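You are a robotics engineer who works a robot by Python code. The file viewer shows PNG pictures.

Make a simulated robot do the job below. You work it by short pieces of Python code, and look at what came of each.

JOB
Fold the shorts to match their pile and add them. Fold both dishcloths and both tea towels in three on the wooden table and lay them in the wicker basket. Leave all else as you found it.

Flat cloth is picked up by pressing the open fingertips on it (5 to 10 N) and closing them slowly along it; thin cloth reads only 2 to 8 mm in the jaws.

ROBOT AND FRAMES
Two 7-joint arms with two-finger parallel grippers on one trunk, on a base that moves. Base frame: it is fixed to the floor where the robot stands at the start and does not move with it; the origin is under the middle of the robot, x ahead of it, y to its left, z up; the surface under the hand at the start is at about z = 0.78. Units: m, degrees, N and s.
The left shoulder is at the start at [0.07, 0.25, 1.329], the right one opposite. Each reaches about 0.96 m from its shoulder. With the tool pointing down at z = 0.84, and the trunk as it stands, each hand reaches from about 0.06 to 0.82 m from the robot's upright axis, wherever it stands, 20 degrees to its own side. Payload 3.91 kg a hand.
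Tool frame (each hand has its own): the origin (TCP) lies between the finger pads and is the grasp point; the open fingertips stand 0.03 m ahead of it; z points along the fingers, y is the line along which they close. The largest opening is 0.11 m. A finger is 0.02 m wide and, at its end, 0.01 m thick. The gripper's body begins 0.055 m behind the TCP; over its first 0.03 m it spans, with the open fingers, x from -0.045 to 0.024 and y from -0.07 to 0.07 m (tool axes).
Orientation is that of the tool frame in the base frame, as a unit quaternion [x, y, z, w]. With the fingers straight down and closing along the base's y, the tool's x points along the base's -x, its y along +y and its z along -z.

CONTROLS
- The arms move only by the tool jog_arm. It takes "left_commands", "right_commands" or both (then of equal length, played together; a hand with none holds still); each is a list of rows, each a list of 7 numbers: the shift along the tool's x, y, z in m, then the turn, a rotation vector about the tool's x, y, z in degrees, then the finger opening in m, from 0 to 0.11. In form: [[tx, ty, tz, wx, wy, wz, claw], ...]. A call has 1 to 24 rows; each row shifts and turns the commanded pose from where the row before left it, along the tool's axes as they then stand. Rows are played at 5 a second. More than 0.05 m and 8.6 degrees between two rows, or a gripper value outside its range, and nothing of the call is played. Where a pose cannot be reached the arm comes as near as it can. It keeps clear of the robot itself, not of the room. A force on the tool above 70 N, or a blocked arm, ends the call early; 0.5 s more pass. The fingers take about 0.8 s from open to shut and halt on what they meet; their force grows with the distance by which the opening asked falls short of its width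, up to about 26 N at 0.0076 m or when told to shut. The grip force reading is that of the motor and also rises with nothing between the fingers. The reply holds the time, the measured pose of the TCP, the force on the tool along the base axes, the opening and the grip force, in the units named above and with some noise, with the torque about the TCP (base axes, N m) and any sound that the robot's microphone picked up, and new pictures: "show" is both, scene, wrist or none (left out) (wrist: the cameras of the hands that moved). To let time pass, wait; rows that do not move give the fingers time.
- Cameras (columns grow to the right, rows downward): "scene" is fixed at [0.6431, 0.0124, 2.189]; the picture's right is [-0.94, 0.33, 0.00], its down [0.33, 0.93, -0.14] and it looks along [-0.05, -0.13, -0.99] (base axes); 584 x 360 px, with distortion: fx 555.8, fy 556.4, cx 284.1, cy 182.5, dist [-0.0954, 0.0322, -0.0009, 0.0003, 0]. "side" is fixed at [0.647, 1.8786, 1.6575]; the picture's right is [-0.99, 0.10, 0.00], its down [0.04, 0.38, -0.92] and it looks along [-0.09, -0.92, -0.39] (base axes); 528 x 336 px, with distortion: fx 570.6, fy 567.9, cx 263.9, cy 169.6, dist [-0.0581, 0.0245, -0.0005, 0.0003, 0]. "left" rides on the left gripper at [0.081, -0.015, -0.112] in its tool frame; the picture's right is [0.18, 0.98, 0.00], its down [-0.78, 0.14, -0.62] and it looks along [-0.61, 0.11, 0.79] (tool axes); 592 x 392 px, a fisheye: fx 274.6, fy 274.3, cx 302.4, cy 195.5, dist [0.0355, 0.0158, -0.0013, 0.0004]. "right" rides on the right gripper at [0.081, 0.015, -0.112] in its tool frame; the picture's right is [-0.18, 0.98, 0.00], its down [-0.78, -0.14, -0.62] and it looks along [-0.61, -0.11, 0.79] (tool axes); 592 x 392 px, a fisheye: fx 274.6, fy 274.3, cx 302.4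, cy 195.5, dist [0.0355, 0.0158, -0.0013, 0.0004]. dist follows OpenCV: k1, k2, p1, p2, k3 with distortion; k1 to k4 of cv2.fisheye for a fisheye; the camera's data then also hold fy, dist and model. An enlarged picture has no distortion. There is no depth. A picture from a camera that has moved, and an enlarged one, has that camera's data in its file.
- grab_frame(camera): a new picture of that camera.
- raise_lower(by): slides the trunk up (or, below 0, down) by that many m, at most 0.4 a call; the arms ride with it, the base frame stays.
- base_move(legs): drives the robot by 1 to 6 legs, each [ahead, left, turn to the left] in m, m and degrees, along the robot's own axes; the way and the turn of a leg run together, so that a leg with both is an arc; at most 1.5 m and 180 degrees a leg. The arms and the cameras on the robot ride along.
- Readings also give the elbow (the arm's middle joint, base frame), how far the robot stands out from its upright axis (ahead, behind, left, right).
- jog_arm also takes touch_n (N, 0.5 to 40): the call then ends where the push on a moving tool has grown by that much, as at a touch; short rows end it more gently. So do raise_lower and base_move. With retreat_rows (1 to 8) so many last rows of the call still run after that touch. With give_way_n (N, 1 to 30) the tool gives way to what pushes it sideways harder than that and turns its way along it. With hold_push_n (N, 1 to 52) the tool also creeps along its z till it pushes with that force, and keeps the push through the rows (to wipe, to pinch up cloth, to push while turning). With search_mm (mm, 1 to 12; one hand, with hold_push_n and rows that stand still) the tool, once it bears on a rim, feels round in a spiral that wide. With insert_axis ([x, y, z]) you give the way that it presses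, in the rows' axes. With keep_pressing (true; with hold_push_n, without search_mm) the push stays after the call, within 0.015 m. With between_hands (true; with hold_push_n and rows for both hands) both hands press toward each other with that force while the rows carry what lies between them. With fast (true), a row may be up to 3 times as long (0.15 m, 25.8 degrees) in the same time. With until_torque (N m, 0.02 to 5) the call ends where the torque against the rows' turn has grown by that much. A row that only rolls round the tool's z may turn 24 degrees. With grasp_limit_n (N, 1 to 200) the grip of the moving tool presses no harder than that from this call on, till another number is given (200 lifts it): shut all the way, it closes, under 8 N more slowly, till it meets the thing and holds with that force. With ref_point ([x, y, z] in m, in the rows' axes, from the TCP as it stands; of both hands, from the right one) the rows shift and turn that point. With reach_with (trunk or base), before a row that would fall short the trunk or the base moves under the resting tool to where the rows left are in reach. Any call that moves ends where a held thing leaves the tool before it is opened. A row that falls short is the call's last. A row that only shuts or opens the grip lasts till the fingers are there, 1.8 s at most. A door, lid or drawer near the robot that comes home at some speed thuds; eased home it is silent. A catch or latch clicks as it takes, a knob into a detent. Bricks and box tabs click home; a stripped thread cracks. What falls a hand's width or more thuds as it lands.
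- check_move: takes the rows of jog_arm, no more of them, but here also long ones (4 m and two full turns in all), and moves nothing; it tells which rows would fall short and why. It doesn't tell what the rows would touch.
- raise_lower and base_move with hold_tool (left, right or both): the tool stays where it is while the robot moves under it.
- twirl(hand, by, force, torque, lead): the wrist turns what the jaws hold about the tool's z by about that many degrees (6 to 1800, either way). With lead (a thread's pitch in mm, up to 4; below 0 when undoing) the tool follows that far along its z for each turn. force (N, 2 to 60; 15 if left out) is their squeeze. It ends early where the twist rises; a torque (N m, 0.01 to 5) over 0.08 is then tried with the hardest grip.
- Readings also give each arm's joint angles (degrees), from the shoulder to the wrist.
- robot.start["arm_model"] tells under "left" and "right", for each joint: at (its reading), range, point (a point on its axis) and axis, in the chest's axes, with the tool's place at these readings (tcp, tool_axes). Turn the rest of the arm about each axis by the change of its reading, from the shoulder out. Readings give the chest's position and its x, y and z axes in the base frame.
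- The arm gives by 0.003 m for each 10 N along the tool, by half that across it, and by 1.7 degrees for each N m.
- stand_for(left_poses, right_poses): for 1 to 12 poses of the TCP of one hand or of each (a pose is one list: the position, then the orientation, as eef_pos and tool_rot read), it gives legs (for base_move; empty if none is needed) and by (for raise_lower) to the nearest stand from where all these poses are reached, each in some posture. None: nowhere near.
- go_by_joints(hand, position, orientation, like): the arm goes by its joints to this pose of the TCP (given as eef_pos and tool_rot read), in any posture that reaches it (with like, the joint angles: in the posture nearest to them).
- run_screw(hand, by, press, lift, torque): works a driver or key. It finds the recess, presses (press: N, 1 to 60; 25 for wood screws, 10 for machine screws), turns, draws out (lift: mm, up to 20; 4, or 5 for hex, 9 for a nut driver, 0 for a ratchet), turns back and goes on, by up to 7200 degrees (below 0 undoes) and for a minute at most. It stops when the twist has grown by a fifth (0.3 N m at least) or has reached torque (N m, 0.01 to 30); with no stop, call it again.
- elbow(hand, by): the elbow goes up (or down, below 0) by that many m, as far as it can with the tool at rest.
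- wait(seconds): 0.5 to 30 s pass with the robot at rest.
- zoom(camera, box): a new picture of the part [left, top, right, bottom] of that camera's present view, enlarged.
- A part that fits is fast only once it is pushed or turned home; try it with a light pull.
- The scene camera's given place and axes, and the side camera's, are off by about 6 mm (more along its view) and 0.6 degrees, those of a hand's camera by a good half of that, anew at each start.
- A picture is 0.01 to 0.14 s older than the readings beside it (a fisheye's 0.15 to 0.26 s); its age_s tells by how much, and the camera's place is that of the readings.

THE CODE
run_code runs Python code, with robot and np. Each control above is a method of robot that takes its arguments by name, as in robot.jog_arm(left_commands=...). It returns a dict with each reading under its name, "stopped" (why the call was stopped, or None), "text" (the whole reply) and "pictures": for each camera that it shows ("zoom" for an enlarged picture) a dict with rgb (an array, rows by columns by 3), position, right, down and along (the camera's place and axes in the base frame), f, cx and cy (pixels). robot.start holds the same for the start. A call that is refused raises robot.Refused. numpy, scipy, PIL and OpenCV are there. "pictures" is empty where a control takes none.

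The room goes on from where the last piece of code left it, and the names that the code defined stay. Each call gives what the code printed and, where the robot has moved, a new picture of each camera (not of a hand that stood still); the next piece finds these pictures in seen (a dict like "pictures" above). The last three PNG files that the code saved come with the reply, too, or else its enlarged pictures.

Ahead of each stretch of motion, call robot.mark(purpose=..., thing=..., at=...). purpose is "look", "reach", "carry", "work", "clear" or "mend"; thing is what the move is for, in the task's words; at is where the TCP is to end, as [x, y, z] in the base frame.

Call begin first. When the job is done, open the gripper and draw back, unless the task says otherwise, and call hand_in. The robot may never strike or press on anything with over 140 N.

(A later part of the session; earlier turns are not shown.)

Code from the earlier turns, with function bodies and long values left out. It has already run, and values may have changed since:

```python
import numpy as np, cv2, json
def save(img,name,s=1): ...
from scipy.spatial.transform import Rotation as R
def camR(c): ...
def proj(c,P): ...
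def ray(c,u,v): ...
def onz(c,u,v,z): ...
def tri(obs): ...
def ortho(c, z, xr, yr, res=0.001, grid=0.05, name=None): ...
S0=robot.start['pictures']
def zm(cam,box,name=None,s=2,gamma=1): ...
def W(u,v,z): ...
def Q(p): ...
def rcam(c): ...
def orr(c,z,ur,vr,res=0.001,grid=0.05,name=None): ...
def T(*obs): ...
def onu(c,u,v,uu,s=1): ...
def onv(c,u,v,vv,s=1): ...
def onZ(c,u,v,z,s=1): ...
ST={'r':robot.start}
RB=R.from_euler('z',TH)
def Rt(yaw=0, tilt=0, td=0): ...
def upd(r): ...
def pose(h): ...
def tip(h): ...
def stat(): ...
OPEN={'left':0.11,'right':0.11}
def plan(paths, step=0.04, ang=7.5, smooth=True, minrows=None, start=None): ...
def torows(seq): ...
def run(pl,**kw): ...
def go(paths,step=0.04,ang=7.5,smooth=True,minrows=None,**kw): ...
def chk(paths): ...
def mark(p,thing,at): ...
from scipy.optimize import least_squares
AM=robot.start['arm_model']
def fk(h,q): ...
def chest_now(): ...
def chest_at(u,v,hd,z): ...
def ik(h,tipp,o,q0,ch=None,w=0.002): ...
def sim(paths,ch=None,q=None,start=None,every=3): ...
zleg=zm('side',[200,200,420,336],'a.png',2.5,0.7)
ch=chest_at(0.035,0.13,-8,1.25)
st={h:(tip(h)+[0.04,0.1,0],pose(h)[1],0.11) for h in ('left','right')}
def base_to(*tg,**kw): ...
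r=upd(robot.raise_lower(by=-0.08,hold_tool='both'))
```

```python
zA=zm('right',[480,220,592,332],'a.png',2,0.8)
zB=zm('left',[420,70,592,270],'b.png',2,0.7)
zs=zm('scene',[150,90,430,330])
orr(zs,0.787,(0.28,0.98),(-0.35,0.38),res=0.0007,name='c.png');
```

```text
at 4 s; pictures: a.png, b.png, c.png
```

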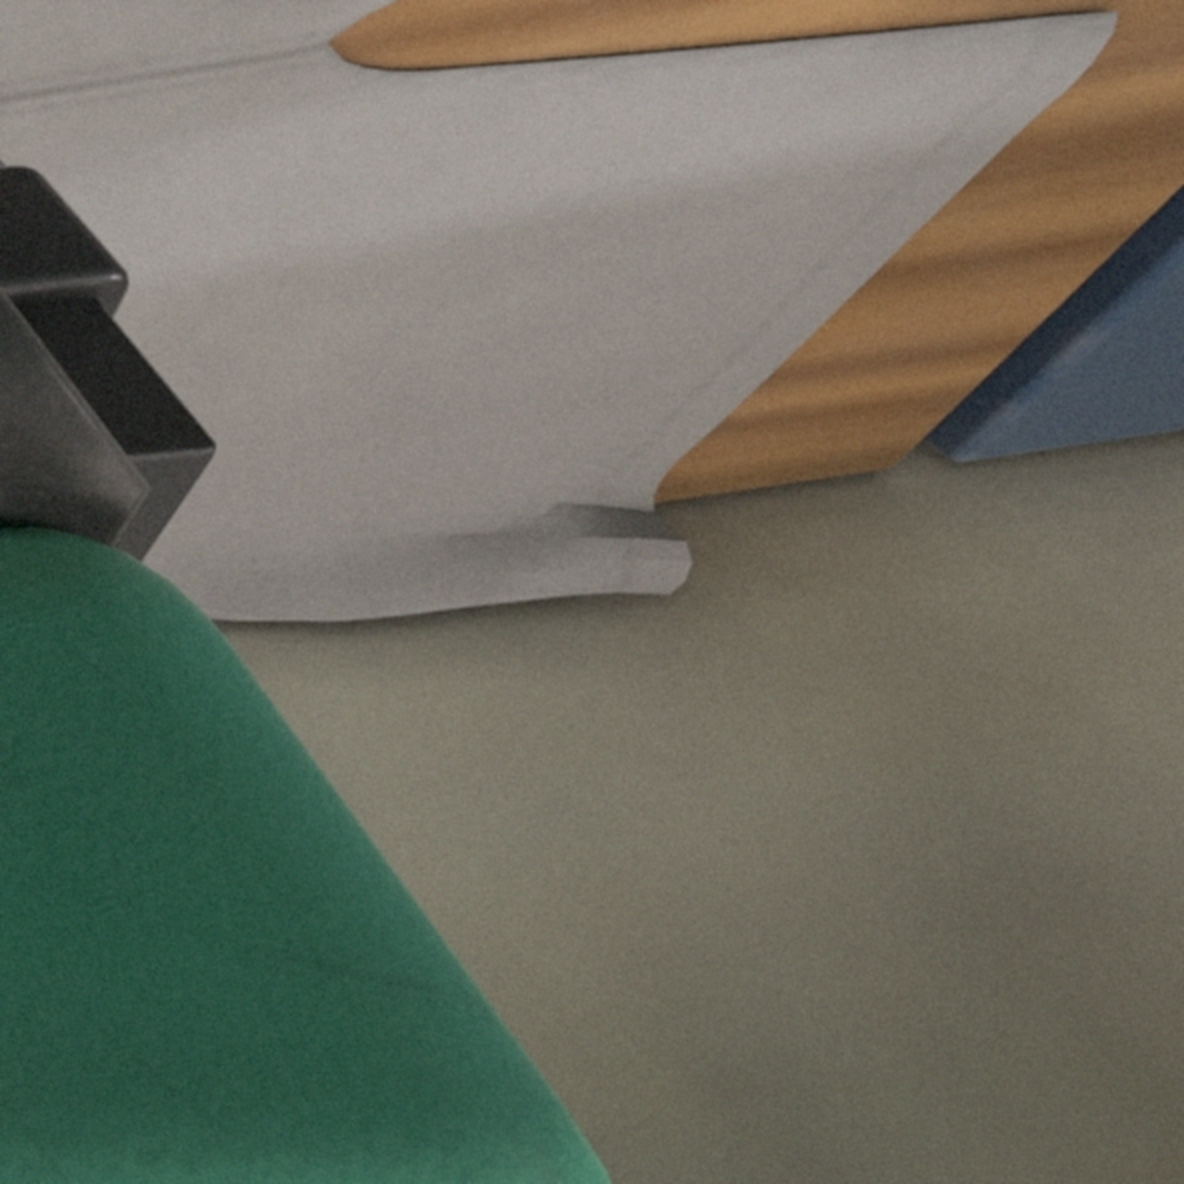

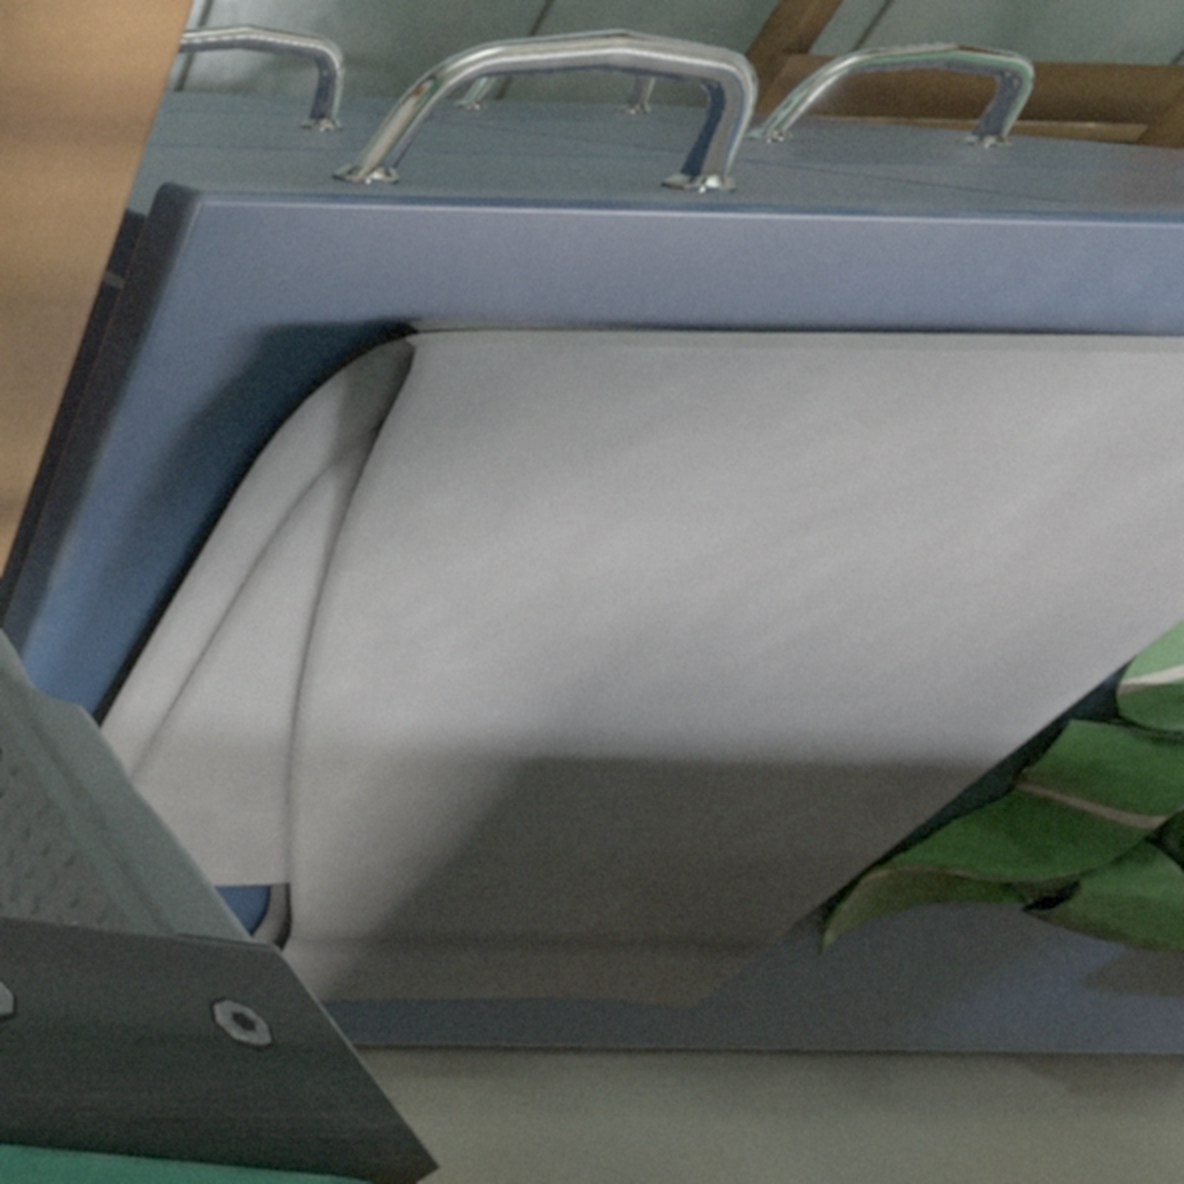

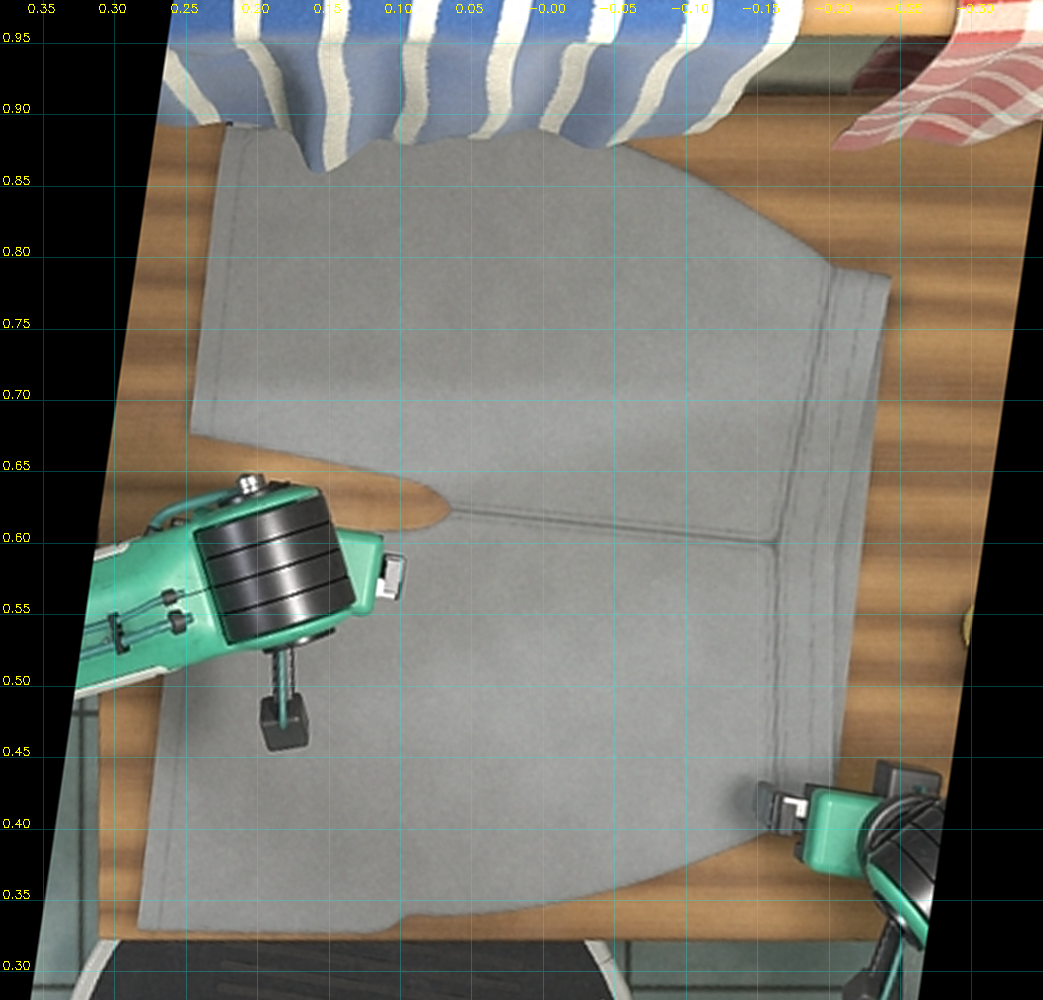

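```python
BOX={'shelf':((0.625,0.93),(0.322,1.14),(1.092,1.122)),'baskets':((0.628,0.9),(0.335,1.12),(1.12,1.195)),'upshelf':((0.62,0.93),(0.315,1.14),(1.52,1.56)),
     'wall':((0.918,1.2),(-1,2),(0,3)),'swall':((-1,1),(-0.8,-0.475),(0,3)),'table':((0.32,0.92),(-0.465,0.312),(0.74,0.783)),
     'cab':((0.55,0.92),(0.327,1.2),(0,0.783)),'handles':((0.505,0.55),(0.4,1.1),(0.1,0.73)),'rail':((0.808,0.832),(-0.44,0.29),(1.395,1.42)),'bracket':((0.81,0.92),(0.27,0.30),(1.39,1.42)),
     'towels':((0.785,0.85),(-0.39,0.25),(1.18,1.42))}
def dbox(P,b):
    b=np.array(b); return np.linalg.norm(np.maximum(0,np.maximum(b[:,0]-P,P-b[:,1])),axis=-1)
def spheres(h,pts,tipp,o):
    S=[]
    for a,b,r,nm in ((pts[1],pts[3],0.062,'upper'),(pts[3],pts[5],0.052,'fore')):
        for t in np.linspace(0,1,12): S.append((a+(b-a)*t,r,nm))
    S.append((pts[3],0.066,'elbow')); S.append((pts[5],0.056,'wrist'))
    tcp=tipp-o.apply([0,0,0.03])
    for z in (-0.16,-0.13): S.append((tcp+o.apply([0,0,z]),0.045,'flange'))
    for x in (-0.04,0.019):
        for y in (-0.065,0,0.065):
            for z in (-0.06,-0.10): S.append((tcp+o.apply([x,y,z]),0.006,'body'))
    S.append((tcp+o.apply([0.085,-0.015 if h=='left' else 0.015,-0.118]),0.024,'cam'))
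    return S
def clear(h,pts,tipp,o,skip=()):
    S=spheres(h,pts,np.array(tipp),o); P=np.array([s[0] for s in S]); r=np.array([s[1] for s in S]); out=[]
    for n,b in BOX.items():
        if n in skip: continue
        d=dbox(P,b)-r; i=d.argmin(); out.append((round(float(d[i]),3),n,S[i][2]))
    return sorted(out)[:2]
def sim(paths,ch=None,q=None,start=None,every=4,skip=(),**kw):
    pl=plan(paths,start=start,**kw); out={}
    for h,s in pl.items():
        qq=np.array(q[h] if q else ST['r'][h+'_joint angles']); worst=(9,)
        for i,(p,o,w) in enumerate(s):
            tp=p+o.apply([0,0,0.03]); qq,e,pts=ik(h,tp,o,qq,ch); c=clear(h,pts,tp,o,skip); worst=min(worst,c[0]+(i,))
            if i%every==0 or i==len(s)-1: print(h[0],i,np.round(tp,2),'e%.3f'%e,'elb',np.round(pts[3],2),np.round(qq).astype(int),c[0])
        print(h,'worst',worst); out[h]=qq
    return out
def nowclear():
    cp,cR=chest_now()
    for h in ('left','right'):
        pts=fk(h,ST['r'][h+'_joint angles'])[2]@cR.T+cp; print(h,clear(h,pts,tip(h),pose(h)[1]))
cp,cR=chest_now()
for h in ('left','right'):
    q=np.array(AM[h]['at'])
    for dz in np.linspace(0.08,0,9): q,e,pts=ik(h,tip(h),pose(h)[1],q,(cp+[0,0,dz],cR))
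    print(np.round(q,1),ST['r'][h+'_joint angles'],pts[3])
nowclear()
sim({'left':[((0.72,0.18,0.85),Rt(-60),0.11),((0.81,0.195,0.80),Rt(-96),0.11)],'right':[((0.64,-0.21,0.87),Rt(45),0.06),((0.765,-0.222,0.83),Rt(84),0.035)]});
```

```text
[  52.5   30.6  -60.3  106.7   61.2 -106.2   63.5] [52.4, 30.8, -60.2, 107.5, 61.2, -106.3, 63.9] [0.4584 0.514  1.0423]
[  18.2   42.2  -28.1  126.5   50.8 -114.    47.8] [17.0, 41.1, -26.5, 127.2, 49.7, -115.3, 47.0] [ 0.1447 -0.3999  0.9672]
left [(0.039, 'shelf', 'fore'), (0.048, 'baskets', 'fore')]
right [(0.015, 'swall', 'elbow'), (0.183, 'table', 'body')]
l 0 [0.58 0.18 0.91] e0.000 elb [0.46 0.51 1.04] [  53   31  -60  107   61 -106   64] (0.037, 'shelf', 'fore')
l 4 [0.65 0.18 0.88] e0.000 elb [0.48 0.5  1.06] [ 57  29 -65  92  61 -98  29] (-0.007, 'shelf', 'fore')
l 8 [0.72 0.18 0.85] e0.000 elb [0.49 0.47 1.07] [ 61  25 -69  77  63 -91  -5] (-0.028, 'shelf', 'fore')
l 12 [0.78 0.19 0.82] e0.000 elb [0.51 0.43 1.08] [ 64  19 -72  58  64 -84 -40] (-0.023, 'shelf', 'fore')
l 14 [0.81 0.2  0.8 ] e0.000 elb [0.51 0.4  1.09] [ 65  16 -73  47  66 -81 -58] (-0.023, 'shelf', 'fore')
left worst (-0.028, 'shelf', 'fore', 8)
r 0 [ 0.42 -0.19  0.88] e0.000 elb [ 0.14 -0.4   0.97] [  18   42  -28  127   51 -114   48] (0.009, 'swall', 'elbow')
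r 4 [ 0.54 -0.2   0.88] e0.000 elb [ 0.23 -0.38  0.99] [  35   37  -37  106   52 -109   15] (0.025, 'swall', 'elbow')
r 8 [ 0.64 -0.21  0.87] e0.000 elb [ 0.31 -0.36  1.02] [  47   31  -45   85   52 -102  -19] (0.051, 'swall', 'elbow')
r 12 [ 0.73 -0.22  0.85] e0.000 elb [ 0.37 -0.31  1.06] [ 57  23 -52  61  52 -94 -54] (0.071, 'towels', 'wrist')
r 14 [ 0.76 -0.22  0.83] e0.000 elb [ 0.4  -0.28  1.08] [ 62  17 -54  45  53 -88 -73] (0.076, 'towels', 'wrist')
right worst (0.009, 'swall', 'elbow', 0)
at 4 s; pictures: none, as the robot has not moved
```

```python
def ik_elb(h,tipp,o,q0,ez,ch=None):
    cp,cR=ch or chest_now(); tcp=np.array(tipp)-o.apply([0,0,0.03])
    pt=cR.T@(tcp-cp); Rg=cR.T@o.as_matrix(); rg=np.array(AM[h]['range']); q0=np.clip(np.array(q0,float),rg[:,0]+1.01,rg[:,1]-1.01)
    def f(q):
        p,Rm,pts=fk(h,q); return np.concatenate([(p-pt)*100,R.from_matrix(Rg.T@Rm).as_rotvec()*30,[((cR@pts[3]+cp)[2]-ez)*3],(q-q0)*0.0002])
    s=least_squares(f,q0,bounds=(rg[:,0]+1,rg[:,1]-1)); return s.x,fk(h,s.x)[2]@cR.T+cp
for yaw in (-96,84):
    print('yaw',yaw)
    A=((0.62,0.15,0.82),Rt(yaw*0.6),0.11)
    q=sim({'left':[A]},every=20)
    for dz in (0,-0.05,-0.08):
        pts=fk('left',q['left'])[2]@cR.T+cp
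        q2,p2=ik_elb('left',A[0],A[1],q['left'],pts[3][2]+dz)
        print('dz',dz,p2[3])
        sim({'left':[((0.81,0.19,0.80),Rt(yaw),0.11),((0.83,0.2,0.785),Rt(yaw),0.04),((0.76,0.19,0.86),Rt(yaw,10),0),((0.62,0.21,0.99),Rt(yaw,25),0),((0.47,0.24,0.95),Rt(yaw,40),0),((0.36,0.26,0.80),Rt(yaw,45),0)]},q={'left':q2},start={'left':A},every=6)
```

```text
yaw -96
l 0 [0.58 0.18 0.91] e0.000 elb [0.46 0.51 1.04] [  53   31  -60  107   61 -106   64] (0.037, 'shelf', 'fore')
l 7 [0.62 0.15 0.82] e0.000 elb [0.47 0.49 1.04] [ 54  27 -72  92  59 -91  11] (0.04, 'shelf', 'fore')
left worst (0.032, 'shelf', 'fore', 2)
dz 0 [0.4687 0.4882 1.0418]
l 0 [0.62 0.15 0.82] e0.000 elb [0.47 0.49 1.04] [ 54  27 -72  92  59 -91  11] (0.04, 'shelf', 'fore')
l 6 [0.81 0.19 0.8 ] e0.000 elb [0.51 0.4  1.09] [ 65  15 -74  46  66 -80 -58] (-0.025, 'shelf', 'fore')
l 12 [0.71 0.19 0.92] e0.000 elb [0.49 0.53 1.11] [ 66  34 -73  97  56 -88 -29] (-0.016, 'shelf', 'fore')
l 18 [0.5  0.23 0.96] e0.000 elb [0.44 0.59 1.09] [  58   44  -82  143   28 -105    0] (0.119, 'shelf', 'elbow')
l 24 [0.36 0.26 0.8 ] e0.000 elb [0.13 0.62 0.94] [-12  41 -63 137 -38 -86 -18] (0.071, 'table', 'body')
left worst (-0.044, 'shelf', 'fore', 10)
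dz -0.05 [0.4376 0.4689 0.9918]
l 0 [0.62 0.15 0.82] e0.000 elb [0.44 0.47 0.99] [ 45  23 -58  92  49 -99   5] (0.062, 'shelf', 'fore')
l 6 [0.81 0.19 0.8 ] e0.000 elb [0.5  0.39 1.07] [ 61  13 -62  46  56 -84 -60] (-0.009, 'shelf', 'fore')
l 12 [0.71 0.19 0.92] e0.000 elb [0.47 0.51 1.06] [ 57  31 -61  97  48 -95 -34] (-0.009, 'shelf', 'fore')
l 18 [0.5  0.23 0.96] e0.000 elb [0.41 0.59 1.04] [  46   42  -70  143   23 -109   -9] (0.138, 'shelf', 'body')
l 24 [0.36 0.26 0.8 ] e0.000 elb [0.11 0.62 0.94] [-15  39 -59 137 -38 -84 -21] (0.071, 'table', 'body')
left worst (-0.026, 'shelf', 'fore', 11)
dz -0.08 [0.4149 0.4485 0.9619]
l 0 [0.62 0.15 0.82] e0.000 elb [0.41 0.45 0.96] [  39   19  -50   92   42 -104    0] (0.078, 'shelf', 'fore')
l 6 [0.81 0.19 0.8 ] e0.000 elb [0.5  0.38 1.05] [ 59  12 -54  46  49 -87 -62] (0.001, 'shelf', 'fore')
l 12 [0.71 0.19 0.92] e0.000 elb [0.46 0.5  1.03] [ 51  28 -53  97  43 -99 -38] (-0.003, 'shelf', 'fore')
l 18 [0.5  0.23 0.96] e0.000 elb [0.39 0.58 1.01] [  39   40  -62  143   19 -112  -16] (0.138, 'shelf', 'body')
l 24 [0.36 0.26 0.8 ] e0.000 elb [0.1  0.61 0.94] [-17  38 -57 137 -39 -83 -22] (0.071, 'table', 'body')
left worst (-0.016, 'shelf', 'fore', 11)
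yaw 84
l 0 [0.58 0.18 0.91] e0.000 elb [0.46 0.51 1.04] [  53   31  -60  107   61 -106   64] (0.037, 'shelf', 'fore')
l 8 [0.62 0.15 0.82] e0.000 elb [0.43 0.46 0.98] [  43   22  -55   93   47 -101  111] (0.068, 'shelf', 'fore')
left worst (0.036, 'shelf', 'fore', 1)
dz 0 [0.4291 0.4619 0.98  ]
l 0 [0.62 0.15 0.82] e0.000 elb [0.43 0.46 0.98] [  43   22  -55   93   47 -101  111] (0.068, 'shelf', 'fore')
l 6 [0.83 0.2  0.78] e0.000 elb [0.5  0.36 1.06] [ 59   8 -48  36  44 -84 112] (0.006, 'shelf', 'fore')
l 12 [0.68 0.2  0.96] e0.000 elb [0.44 0.49 1.01] [  47   27  -46  105   38 -107  141] (0.022, 'shelf', 'fore')
l 18 [0.47 0.24 0.95] e0.025 elb [0.31 0.55 0.93] [  21   32  -54  143   -1 -113  150] (0.164, 'shelf', 'body')
l 23 [0.36 0.26 0.8 ] e0.000 elb [0.09 0.61 0.94] [-19  37 -55 137 -39 -82 157] (0.07, 'table', 'body')
left worst (-0.007, 'shelf', 'fore', 10)
dz -0.05 [0.385  0.4147 0.9301]
l 0 [0.62 0.15 0.82] e0.000 elb [0.39 0.41 0.93] [  33   13  -39   93   32 -110  101] (0.095, 'shelf', 'fore')
l 6 [0.83 0.2  0.78] e0.000 elb [0.49 0.34 1.04] [ 56   4 -31  36  27 -87 107] (0.013, 'wall', 'body')
l 12 [0.68 0.2  0.96] e0.000 elb [0.41 0.43 0.96] [  38   16  -31  105   23 -114  128] (0.04, 'shelf', 'fore')
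l 18 [0.47 0.24 0.95] e0.025 elb [0.31 0.54 0.93] [  20   31  -53  143   -1 -113  149] (0.164, 'shelf', 'body')
l 23 [0.36 0.26 0.8 ] e0.000 elb [0.08 0.61 0.93] [-20  37 -54 137 -39 -81 156] (0.07, 'table', 'body')
left worst (0.013, 'wall', 'body', 6)
dz -0.08 [0.3545 0.3715 0.9066]
l 0 [0.62 0.15 0.82] e0.000 elb [0.35 0.37 0.91] [  28    6  -29   92   20 -114   91] (0.071, 'table', 'elbow')
l 6 [0.83 0.2  0.78] e0.000 elb [0.48 0.32 1.03] [ 54   0 -19  36  16 -89 103] (0.013, 'wall', 'body')
l 12 [0.68 0.2  0.96] e0.000 elb [0.41 0.43 0.96] [  38   16  -31  105   23 -114  128] (0.04, 'shelf', 'fore')
l 18 [0.47 0.24 0.95] e0.025 elb [0.31 0.54 0.93] [  20   32  -53  143   -1 -113  149] (0.164, 'shelf', 'body')
l 23 [0.36 0.26 0.8 ] e0.000 elb [0.08 0.61 0.93] [-20  37 -54 137 -39 -81 156] (0.07, 'table', 'body')
left worst (0.013, 'wall', 'body', 6)
at 4 s; pictures: none, as the robot has not moved
```

```python
mark('reach','shorts',(0.80,0.19,0.83))
go({'left':[((0.62,0.15,0.83),Rt(50),0.11)],'right':[((0.64,-0.21,0.86),Rt(45),0.06)]})
r=upd(robot.elbow(hand='left',by=-0.06)); stat(); nowclear()
P={'left':[((0.80,0.185,0.80),Rt(84),0.11)],'right':[((0.765,-0.222,0.82),Rt(84),0.036)]}
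sim(P,every=2); print(chk(P)['text'])
```

```text
STOPPED stopped in row 2 (right hand): the arm was blocked; the commanded pose is now the measured one
t 5.7 stopped None base [0.0381 0.1319] -8.4 chest z 1.2493
left tip [0.5866 0.1781 0.9063] z [-0.01  0.01 -1.  ] x [-1.    0.08  0.01] w 0.11 g 0.0 F [0. 0. 0.] elb [0.427 0.48  0.985] [42.3, 24.1, -47.1, 106.6, 50.3, -115.3, 60.4]
right tip [ 0.4327 -0.1945  0.8802] z [-0.01 -0.01 -1.  ] x [-1.    0.09  0.01] w 0.097 g 0.1 F [-0.4 -0.1 -0.4] elb [ 0.154 -0.401  0.972] [20.2, 42.2, -30.0, 124.7, 51.1, -113.1, 44.4]
left [(0.053, 'shelf', 'fore'), (0.067, 'baskets', 'fore')]
right [(0.008, 'swall', 'elbow'), (0.18, 'table', 'body')]
l 0 [0.59 0.18 0.91] e0.000 elb [0.43 0.48 0.99] [  44   25  -49  106   52 -114   61] (0.049, 'shelf', 'fore')
l 2 [0.62 0.18 0.89] e0.000 elb [0.43 0.47 0.99] [  43   23  -47   99   48 -112   69] (0.033, 'shelf', 'fore')
l 4 [0.66 0.18 0.87] e0.000 elb [0.43 0.45 0.98] [  43   20  -44   91   45 -109   78] (0.024, 'shelf', 'fore')
l 6 [0.69 0.18 0.85] e0.000 elb [0.44 0.43 0.98] [  44   17  -42   83   41 -107   87] (0.023, 'shelf', 'fore')
l 8 [0.73 0.18 0.84] e0.000 elb [0.45 0.41 0.99] [  46   14  -40   73   38 -103   96] (0.027, 'shelf', 'fore')
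l 10 [0.76 0.18 0.82] e0.000 elb [0.46 0.39 1.  ] [ 48  11 -38  63  34 -99 105] (0.033, 'shelf', 'fore')
l 12 [0.8  0.18 0.8 ] e0.000 elb [0.47 0.36 1.02] [ 52   7 -36  49  31 -93 114] (0.033, 'shelf', 'fore')
left worst (0.022, 'shelf', 'fore', 5)
r 0 [ 0.43 -0.19  0.88] e0.000 elb [ 0.16 -0.4   0.97] [  21   42  -30  124   51 -113   44] (0.009, 'swall', 'elbow')
r 2 [ 0.49 -0.2   0.87] e0.000 elb [ 0.2  -0.39  0.98] [  28   40  -35  114   51 -110   26] (0.014, 'swall', 'elbow')
r 4 [ 0.54 -0.2   0.86] e0.000 elb [ 0.24 -0.39  0.99] [  35   38  -40  104   51 -106    8] (0.024, 'swall', 'elbow')
r 6 [ 0.6  -0.21  0.85] e0.000 elb [ 0.27 -0.37  1.01] [  42   34  -44   92   51 -102  -10] (0.038, 'swall', 'elbow')
r 8 [ 0.65 -0.21  0.84] e0.000 elb [ 0.31 -0.35  1.02] [ 48  30 -48  80  52 -98 -30] (0.058, 'swall', 'elbow')
r 10 [ 0.71 -0.22  0.83] e0.000 elb [ 0.35 -0.32  1.04] [ 54  25 -52  64  52 -93 -50] (0.087, 'swall', 'elbow')
r 12 [ 0.76 -0.22  0.82] e0.000 elb [ 0.4  -0.28  1.07] [ 61  17 -54  44  53 -87 -73] (0.078, 'wall', 'body')
right worst (0.009, 'swall', 'elbow', 0)
every row is in reach
at 6 s; pictures: scene, right, left, side
```

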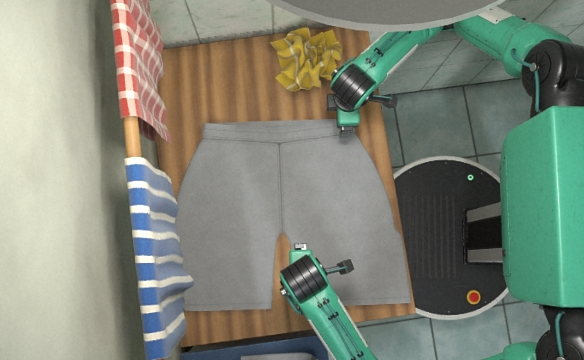

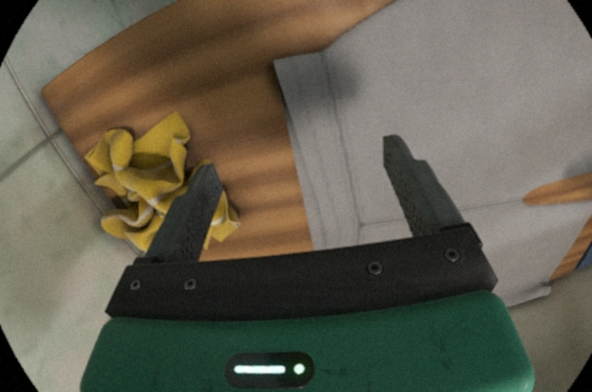

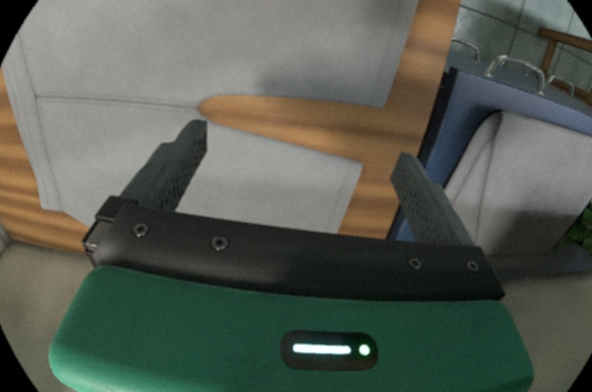

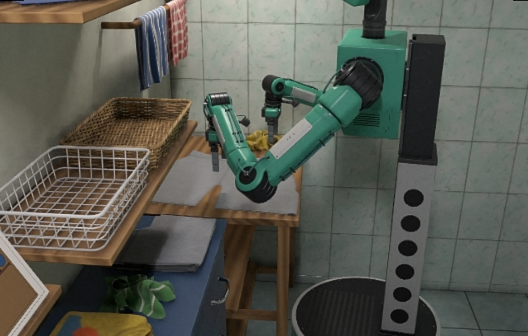

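```python
za=zm('side',[190,60,380,210],'a.png',2.5,0.8)
zb2=zm('scene',[330,0,584,130],'b.png',2.5,0.8)
cp,cR=chest_now()
for z,nm in ((za,'a'),(zb2,'b')):
    for h in ('left','right'):
        pts=fk(h,ST['r'][h+'_joint angles'])[2]@cR.T+cp
        print(nm,h,np.round(proj(rcam(z),pts[[1,3,5]])*2.5),'px/m',np.round(z['f']*2.5/np.linalg.norm(pts[[1,3,5]]-Q(z['position']),axis=1)))
BOX['swall']=((-1,1),(-0.8,-0.465),(0,3))
sim({'right':[((0.765,-0.222,0.82),Rt(-96),0.036)]},every=1);
```

```text
a left [[1080.  152.]
 [ 517.  693.]
 [ 303.  254.]] px/m [1909. 1925. 1668.]
a right [[1147.  -35.]
 [ 984.  254.]
 [ 606.  149.]] px/m [1475. 1279. 1412.]
b left [[1470. 2056.]
 [ 411. 2338.]
 [-107. 1599.]] px/m [2838. 2418. 2887.]
b right [[1356.  430.]
 [ 683.   59.]
 [ 151.  527.]] px/m [2735. 2172. 2660.]
r 0 [ 0.43 -0.19  0.88] e0.000 elb [ 0.16 -0.4   0.97] [  21   42  -30  124   51 -113   44] (-0.001, 'swall', 'elbow')
r 1 [ 0.46 -0.2   0.88] e0.000 elb [ 0.17 -0.39  0.96] [  23   39  -30  120   49 -114   48] (0.011, 'swall', 'elbow')
r 2 [ 0.48 -0.2   0.87] e0.000 elb [ 0.19 -0.38  0.96] [  24   37  -30  115   47 -114   52] (0.024, 'swall', 'elbow')
r 3 [ 0.51 -0.2   0.87] e0.000 elb [ 0.21 -0.36  0.96] [  26   34  -29  110   45 -114   56] (0.037, 'swall', 'elbow')
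r 4 [ 0.53 -0.2   0.86] e0.000 elb [ 0.22 -0.35  0.95] [  28   31  -29  105   43 -113   60] (0.05, 'swall', 'elbow')
r 5 [ 0.56 -0.21  0.86] e0.000 elb [ 0.24 -0.34  0.95] [  30   29  -29  100   41 -112   64] (0.063, 'swall', 'elbow')
r 6 [ 0.59 -0.21  0.85] e0.000 elb [ 0.26 -0.32  0.95] [  33   26  -28   95   39 -112   68] (0.076, 'swall', 'elbow')
r 7 [ 0.61 -0.21  0.85] e0.000 elb [ 0.27 -0.31  0.96] [  35   24  -28   89   37 -110   72] (0.09, 'swall', 'elbow')
r 8 [ 0.64 -0.21  0.84] e0.000 elb [ 0.29 -0.3   0.96] [  37   21  -28   84   35 -109   77] (0.103, 'swall', 'elbow')
r 9 [ 0.66 -0.21  0.84] e0.000 elb [ 0.31 -0.28  0.97] [  40   19  -27   77   32 -107   81] (0.116, 'towels', 'wrist')
r 10 [ 0.69 -0.22  0.83] e0.000 elb [ 0.33 -0.27  0.98] [  43   16  -26   70   30 -105   85] (0.102, 'towels', 'wrist')
r 11 [ 0.71 -0.22  0.83] e0.000 elb [ 0.35 -0.25  0.99] [  46   14  -26   63   28 -102   89] (0.093, 'towels', 'wrist')
r 12 [ 0.74 -0.22  0.82] e0.000 elb [ 0.37 -0.24  1.01] [ 50  11 -25  54  26 -98  94] (0.087, 'towels', 'wrist')
r 13 [ 0.76 -0.22  0.82] e0.000 elb [ 0.39 -0.23  1.03] [ 54   9 -25  44  25 -94  98] (0.08, 'wall', 'body')
right worst (-0.001, 'swall', 'elbow', 0)
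at 6 s; pictures: a.png, b.png
```

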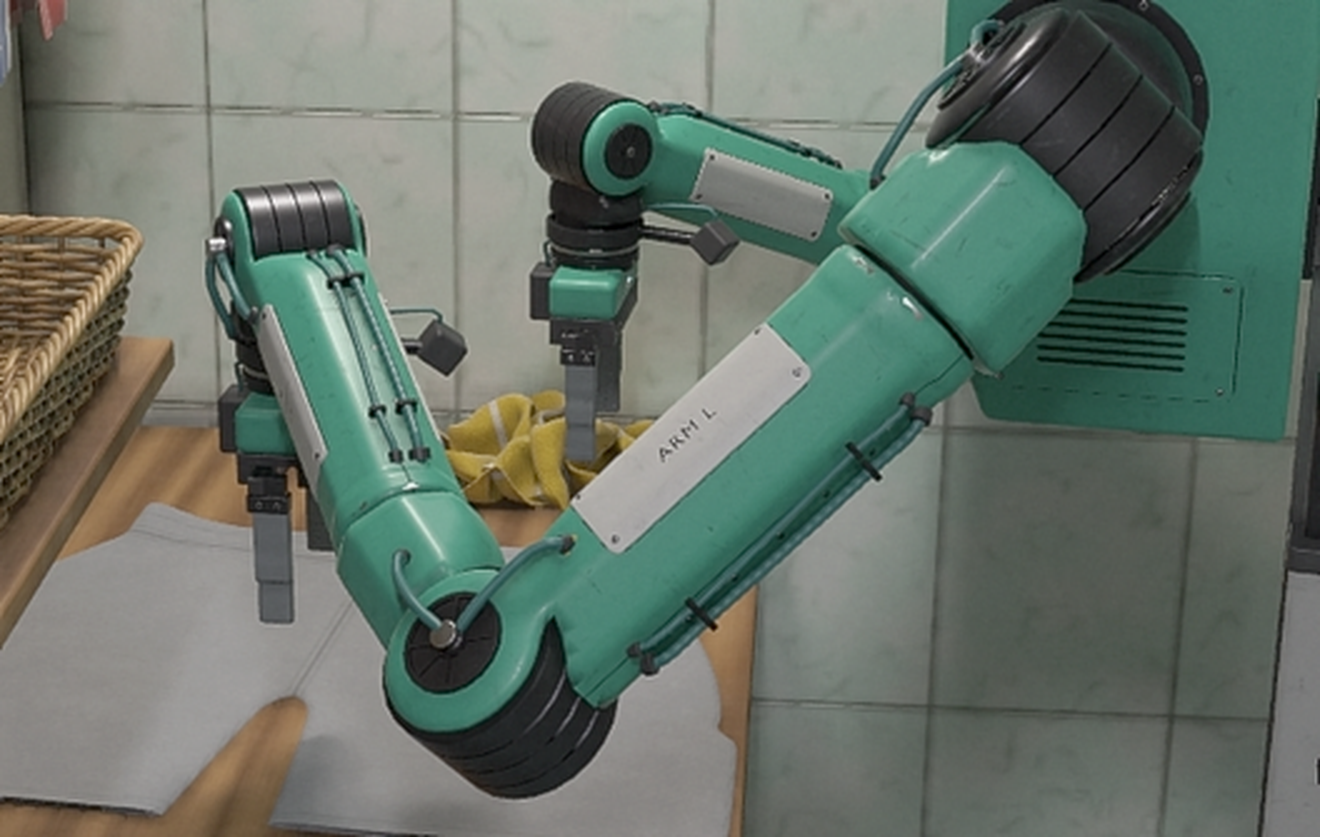

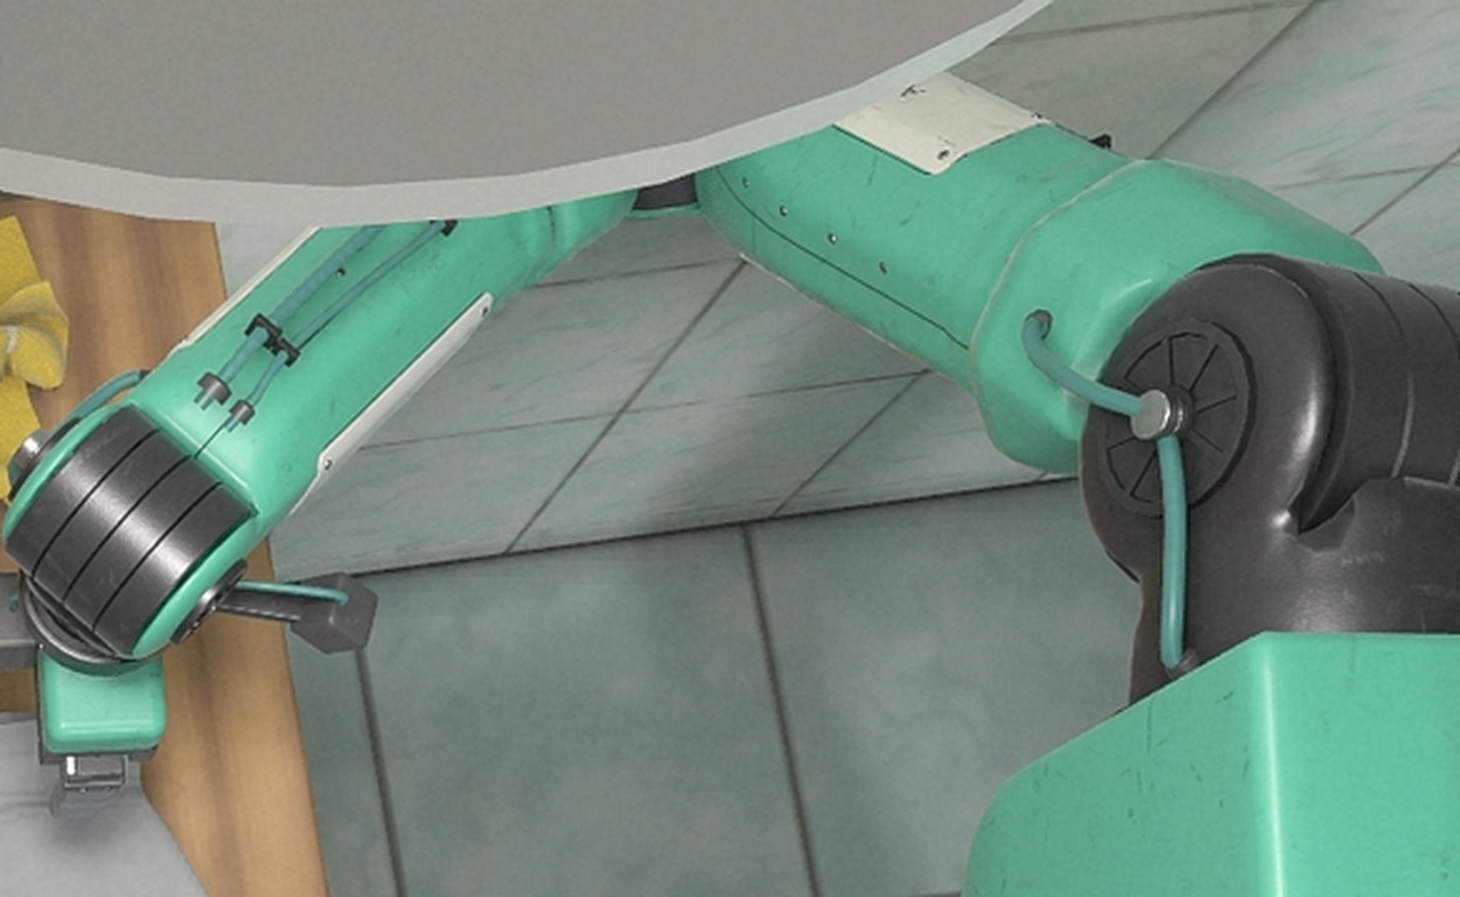

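```python
P={'left':[((0.63,0.145,0.82),Rt(45),0.11),((0.80,0.185,0.803),Rt(84),0.11)],'right':[((0.62,-0.20,0.86),Rt(-55),0.06),((0.765,-0.222,0.82),Rt(-96),0.036)]}
OPEN['right']=ST['r']['right_width']
sim(P,every=20)
mark('reach','shorts',(0.80,0.185,0.833))
go(P); stat(); nowclear()
```

```text
l 0 [0.59 0.18 0.91] e0.000 elb [0.43 0.48 0.99] [  44   25  -49  106   52 -114   61] (0.049, 'shelf', 'fore')
l 13 [0.8  0.18 0.8 ] e0.000 elb [0.47 0.36 1.02] [ 52   7 -34  50  30 -94 113] (0.033, 'shelf', 'fore')
left worst (0.033, 'shelf', 'fore', 13)
r 0 [ 0.43 -0.19  0.88] e0.000 elb [ 0.16 -0.4   0.97] [  21   42  -30  124   51 -113   44] (-0.001, 'swall', 'elbow')
r 13 [ 0.76 -0.22  0.82] e0.000 elb [ 0.39 -0.23  1.03] [ 54   9 -26  44  26 -94  98] (0.08, 'wall', 'body')
right worst (-0.001, 'swall', 'elbow', 0)
STOPPED stopped in row 2 (right hand): the arm was blocked; the commanded pose is now the measured one
t 6.4 stopped stopped in row 2 (right hand): the arm was blocked; the commanded pose is now the measured one base [0.0382 0.1319] -8.4 chest z 1.2496
left tip [0.5867 0.1758 0.9028] z [-0.01  0.01 -1.  ] x [-1.    0.05  0.01] w 0.11 g 0.0 F [0.2 0.2 0. ] elb [0.427 0.48  0.985] [42.5, 24.1, -47.8, 106.2, 50.3, -114.6, 62.4]
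right tip [ 0.4381 -0.1932  0.8791] z [-0.01 -0.01 -1.  ] x [-0.99  0.11  0.01] w 0.086 g 0.2 F [-0.4 -0.2  0.1] elb [ 0.159 -0.402  0.974] [21.2, 42.2, -30.9, 123.9, 51.3, -112.5, 46.1]
left [(0.053, 'shelf', 'fore'), (0.068, 'baskets', 'fore')]
right [(-0.002, 'swall', 'elbow'), (0.179, 'table', 'body')]
at 6 s; pictures: scene, right, left, side
```

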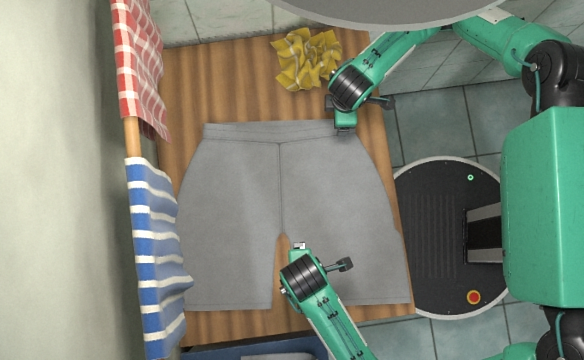

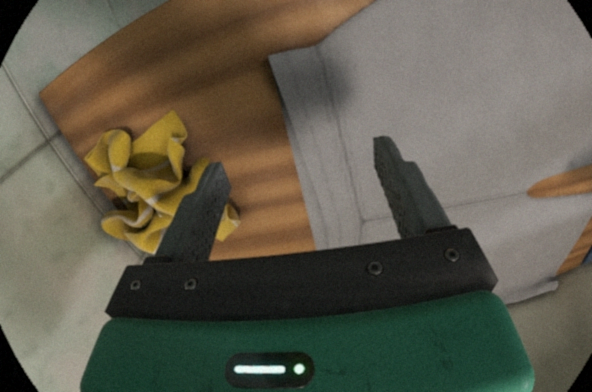

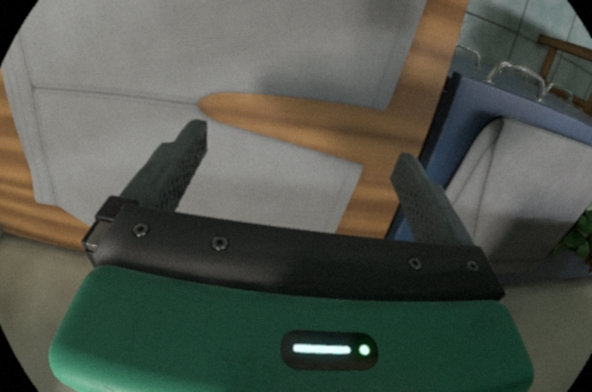

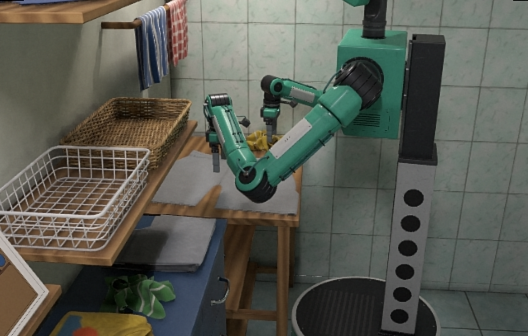

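```python
for dv in (0.035,):
    cp,cR=chest_now(); ch=(cp+[0,dv,0],cR)
    st={h:(tip(h)+[0,dv,0],pose(h)[1],0.11) for h in ('left','right')}
    P={'left':[((0.62,0.145,0.82),Rt(45),0.11),((0.79,0.175,0.803),Rt(84),0.11)],'right':[((0.62,-0.19,0.84),Rt(-55,12),0.06),((0.765,-0.222,0.82),Rt(-96),0.036)]}
    q=sim(P,ch=ch,start=st,every=2)
    st={h:P[h][-1] for h in P}
    sim({'left':[((0.80,0.2,0.785),Rt(84),0.04),((0.74,0.19,0.86),Rt(84,15),0),((0.62,0.21,0.97),Rt(84,28),0),((0.47,0.24,0.91),Rt(84,35),0),((0.36,0.26,0.80),Rt(84,45),0)],
         'right':[((0.765,-0.222,0.785),Rt(-96),0.04),((0.71,-0.22,0.85),Rt(-96,18),0),((0.60,-0.21,0.91),Rt(-96,32),0),((0.49,-0.2,0.88),Rt(-96,40),0),((0.42,-0.19,0.80),Rt(-96,45),0)]},ch=ch,q=q,start=st,every=3)
```

```text
l 0 [0.59 0.21 0.9 ] e0.000 elb [0.43 0.52 0.99] [  43   24  -48  105   51 -114   62] (0.034, 'shelf', 'fore')
l 2 [0.59 0.18 0.87] e0.000 elb [0.42 0.48 0.97] [  41   19  -49  101   45 -112   74] (0.054, 'shelf', 'fore')
l 4 [0.6  0.16 0.84] e0.000 elb [0.41 0.46 0.95] [  39   15  -48   96   40 -110   85] (0.074, 'shelf', 'fore')
l 6 [0.61 0.15 0.83] e0.000 elb [0.41 0.44 0.95] [  38   12  -46   91   36 -108   95] (0.087, 'shelf', 'fore')
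l 8 [0.63 0.15 0.82] e0.000 elb [0.41 0.42 0.94] [  37   10  -43   86   33 -107  104] (0.087, 'shelf', 'fore')
l 10 [0.68 0.15 0.81] e0.000 elb [0.42 0.4  0.96] [  41    8  -40   76   31 -104  110] (0.073, 'shelf', 'fore')
l 12 [0.75 0.16 0.8 ] e0.000 elb [0.45 0.38 0.99] [ 47   4 -37  60  29 -98 115] (0.051, 'shelf', 'fore')
l 13 [0.79 0.18 0.8 ] e0.000 elb [0.47 0.36 1.02] [ 52   3 -35  48  29 -94 116] (0.033, 'shelf', 'fore')
left worst (0.033, 'shelf', 'fore', 13)
r 0 [ 0.44 -0.16  0.88] e0.000 elb [ 0.16 -0.37  0.97] [  21   42  -31  123   51 -112   46] (0.034, 'swall', 'elbow')
r 2 [ 0.49 -0.17  0.87] e0.000 elb [ 0.18 -0.35  0.96] [  23   38  -29  115   47 -109   53] (0.053, 'swall', 'elbow')
r 4 [ 0.54 -0.18  0.85] e0.000 elb [ 0.2  -0.32  0.95] [  25   34  -28  108   42 -105   60] (0.074, 'swall', 'elbow')
r 6 [ 0.59 -0.19  0.84] e0.000 elb [ 0.22 -0.3   0.95] [  28   29  -26  100   36 -101   68] (0.097, 'swall', 'elbow')
r 8 [ 0.64 -0.19  0.84] e0.000 elb [ 0.26 -0.28  0.95] [ 32  24 -25  89  32 -99  76] (0.11, 'table', 'elbow')
r 10 [ 0.69 -0.21  0.83] e0.000 elb [ 0.31 -0.25  0.97] [ 40  19 -25  74  28 -99  84] (0.119, 'towels', 'wrist')
r 12 [ 0.74 -0.22  0.82] e0.000 elb [ 0.37 -0.22  1.01] [ 49  13 -23  54  26 -96  91] (0.091, 'towels', 'wrist')
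r 13 [ 0.76 -0.22  0.82] e0.000 elb [ 0.4  -0.2   1.04] [ 55  10 -23  41  25 -93  94] (0.08, 'wall', 'body')
right worst (0.034, 'swall', 'elbow', 0)
l 0 [0.79 0.18 0.8 ] e0.000 elb [0.47 0.36 1.02] [ 52   3 -35  48  29 -94 116] (0.033, 'shelf', 'fore')
l 3 [0.77 0.19 0.83] e0.000 elb [0.44 0.41 0.98] [ 44   9 -36  71  25 -96 122] (0.034, 'shelf', 'fore')
l 6 [0.69 0.19 0.92] e0.000 elb [0.41 0.45 0.95] [  38   14  -37   99   20 -107  130] (0.035, 'shelf', 'fore')
l 9 [0.62 0.21 0.97] e0.000 elb [0.4  0.49 0.95] [  36   20  -41  119   19 -114  139] (0.073, 'shelf', 'body')
l 12 [0.53 0.23 0.94] e0.000 elb [0.36 0.54 0.94] [  30   27  -51  134   14 -114  151] (0.104, 'shelf', 'body')
l 15 [0.44 0.25 0.89] e0.000 elb [0.3  0.59 0.93] [  19   33  -65  142   -6 -109  158] (0.132, 'table', 'body')
l 18 [0.36 0.26 0.8 ] e0.000 elb [0.22 0.63 0.93] [  7  38 -82 135 -34 -98 171] (0.07, 'table', 'body')
left worst (0.029, 'shelf', 'fore', 5)
r 0 [ 0.76 -0.22  0.82] e0.000 elb [ 0.4  -0.2   1.04] [ 55  10 -23  41  25 -93  94] (0.08, 'wall', 'body')
r 3 [ 0.73 -0.22  0.83] e0.000 elb [ 0.32 -0.23  0.97] [ 41  16 -20  68  25 -92  99] (0.111, 'table', 'body')
r 6 [ 0.67 -0.22  0.88] e0.000 elb [ 0.24 -0.26  0.93] [ 28  22 -15  96  26 -94 104] (0.1, 'table', 'elbow')
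r 9 [ 0.6  -0.21  0.91] e0.000 elb [ 0.17 -0.27  0.91] [ 17  25 -10 114  26 -92 107] (0.126, 'swall', 'elbow')
r 12 [ 0.53 -0.2   0.9 ] e0.000 elb [ 0.08 -0.27  0.89] [  3  27  -5 126  24 -86 108] (0.125, 'swall', 'elbow')
r 15 [ 0.47 -0.2   0.87] e0.000 elb [-0.01 -0.26  0.9 ] [-13  27  -1 132  20 -74 107] (0.1, 'table', 'body')
r 18 [ 0.42 -0.19  0.8 ] e0.000 elb [-0.1  -0.23  0.92] [-28  24   0 130  15 -54 104] (0.028, 'table', 'body')
right worst (0.028, 'table', 'body', 18)
at 6 s; pictures: none, as the robot has not moved
```

```python
mark('mend','shorts',(0.438,-0.158,0.909))
r=base_to((0.038,0.168,-8.4)); nowclear()
if not r['stopped']:
    OPEN['right']=ST['r']['right_width']
    mark('reach','shorts',(0.79,0.175,0.833))
    go(P)
stat(); nowclear()
```

```text
[[-0.0054839324231461895, 0.03565592951499451, 0.0]] None
left [(0.036, 'shelf', 'fore'), (0.05, 'baskets', 'fore')]
right [(0.033, 'swall', 'elbow'), (0.179, 'table', 'body')]
t 11.5 stopped None base [0.0415 0.1685] -8.6 chest z 1.2493
left tip [0.7892 0.1751 0.8036] z [ 0. -0. -1.] x [-0.1  -0.99  0.  ] w 0.11 g 0.0 F [-0.1  0.3  0.2] elb [0.484 0.395 1.034] [55.3, 7.7, -48.5, 51.1, 41.7, -91.0, 122.1]
right tip [ 0.7651 -0.2217  0.8205] z [-0. -0. -1.] x [ 0.1   0.99 -0.  ] w 0.036 g 0.1 F [-0.2 -0.4 -0.3] elb [ 0.389 -0.218  1.041] [55.3, 13.1, -29.4, 44.2, 31.0, -93.1, 97.3]
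left [(0.016, 'shelf', 'fore'), (0.045, 'baskets', 'fore')]
right [(0.08, 'wall', 'body'), (0.082, 'towels', 'wrist')]
at 12 s; pictures: scene, right, left, side
```

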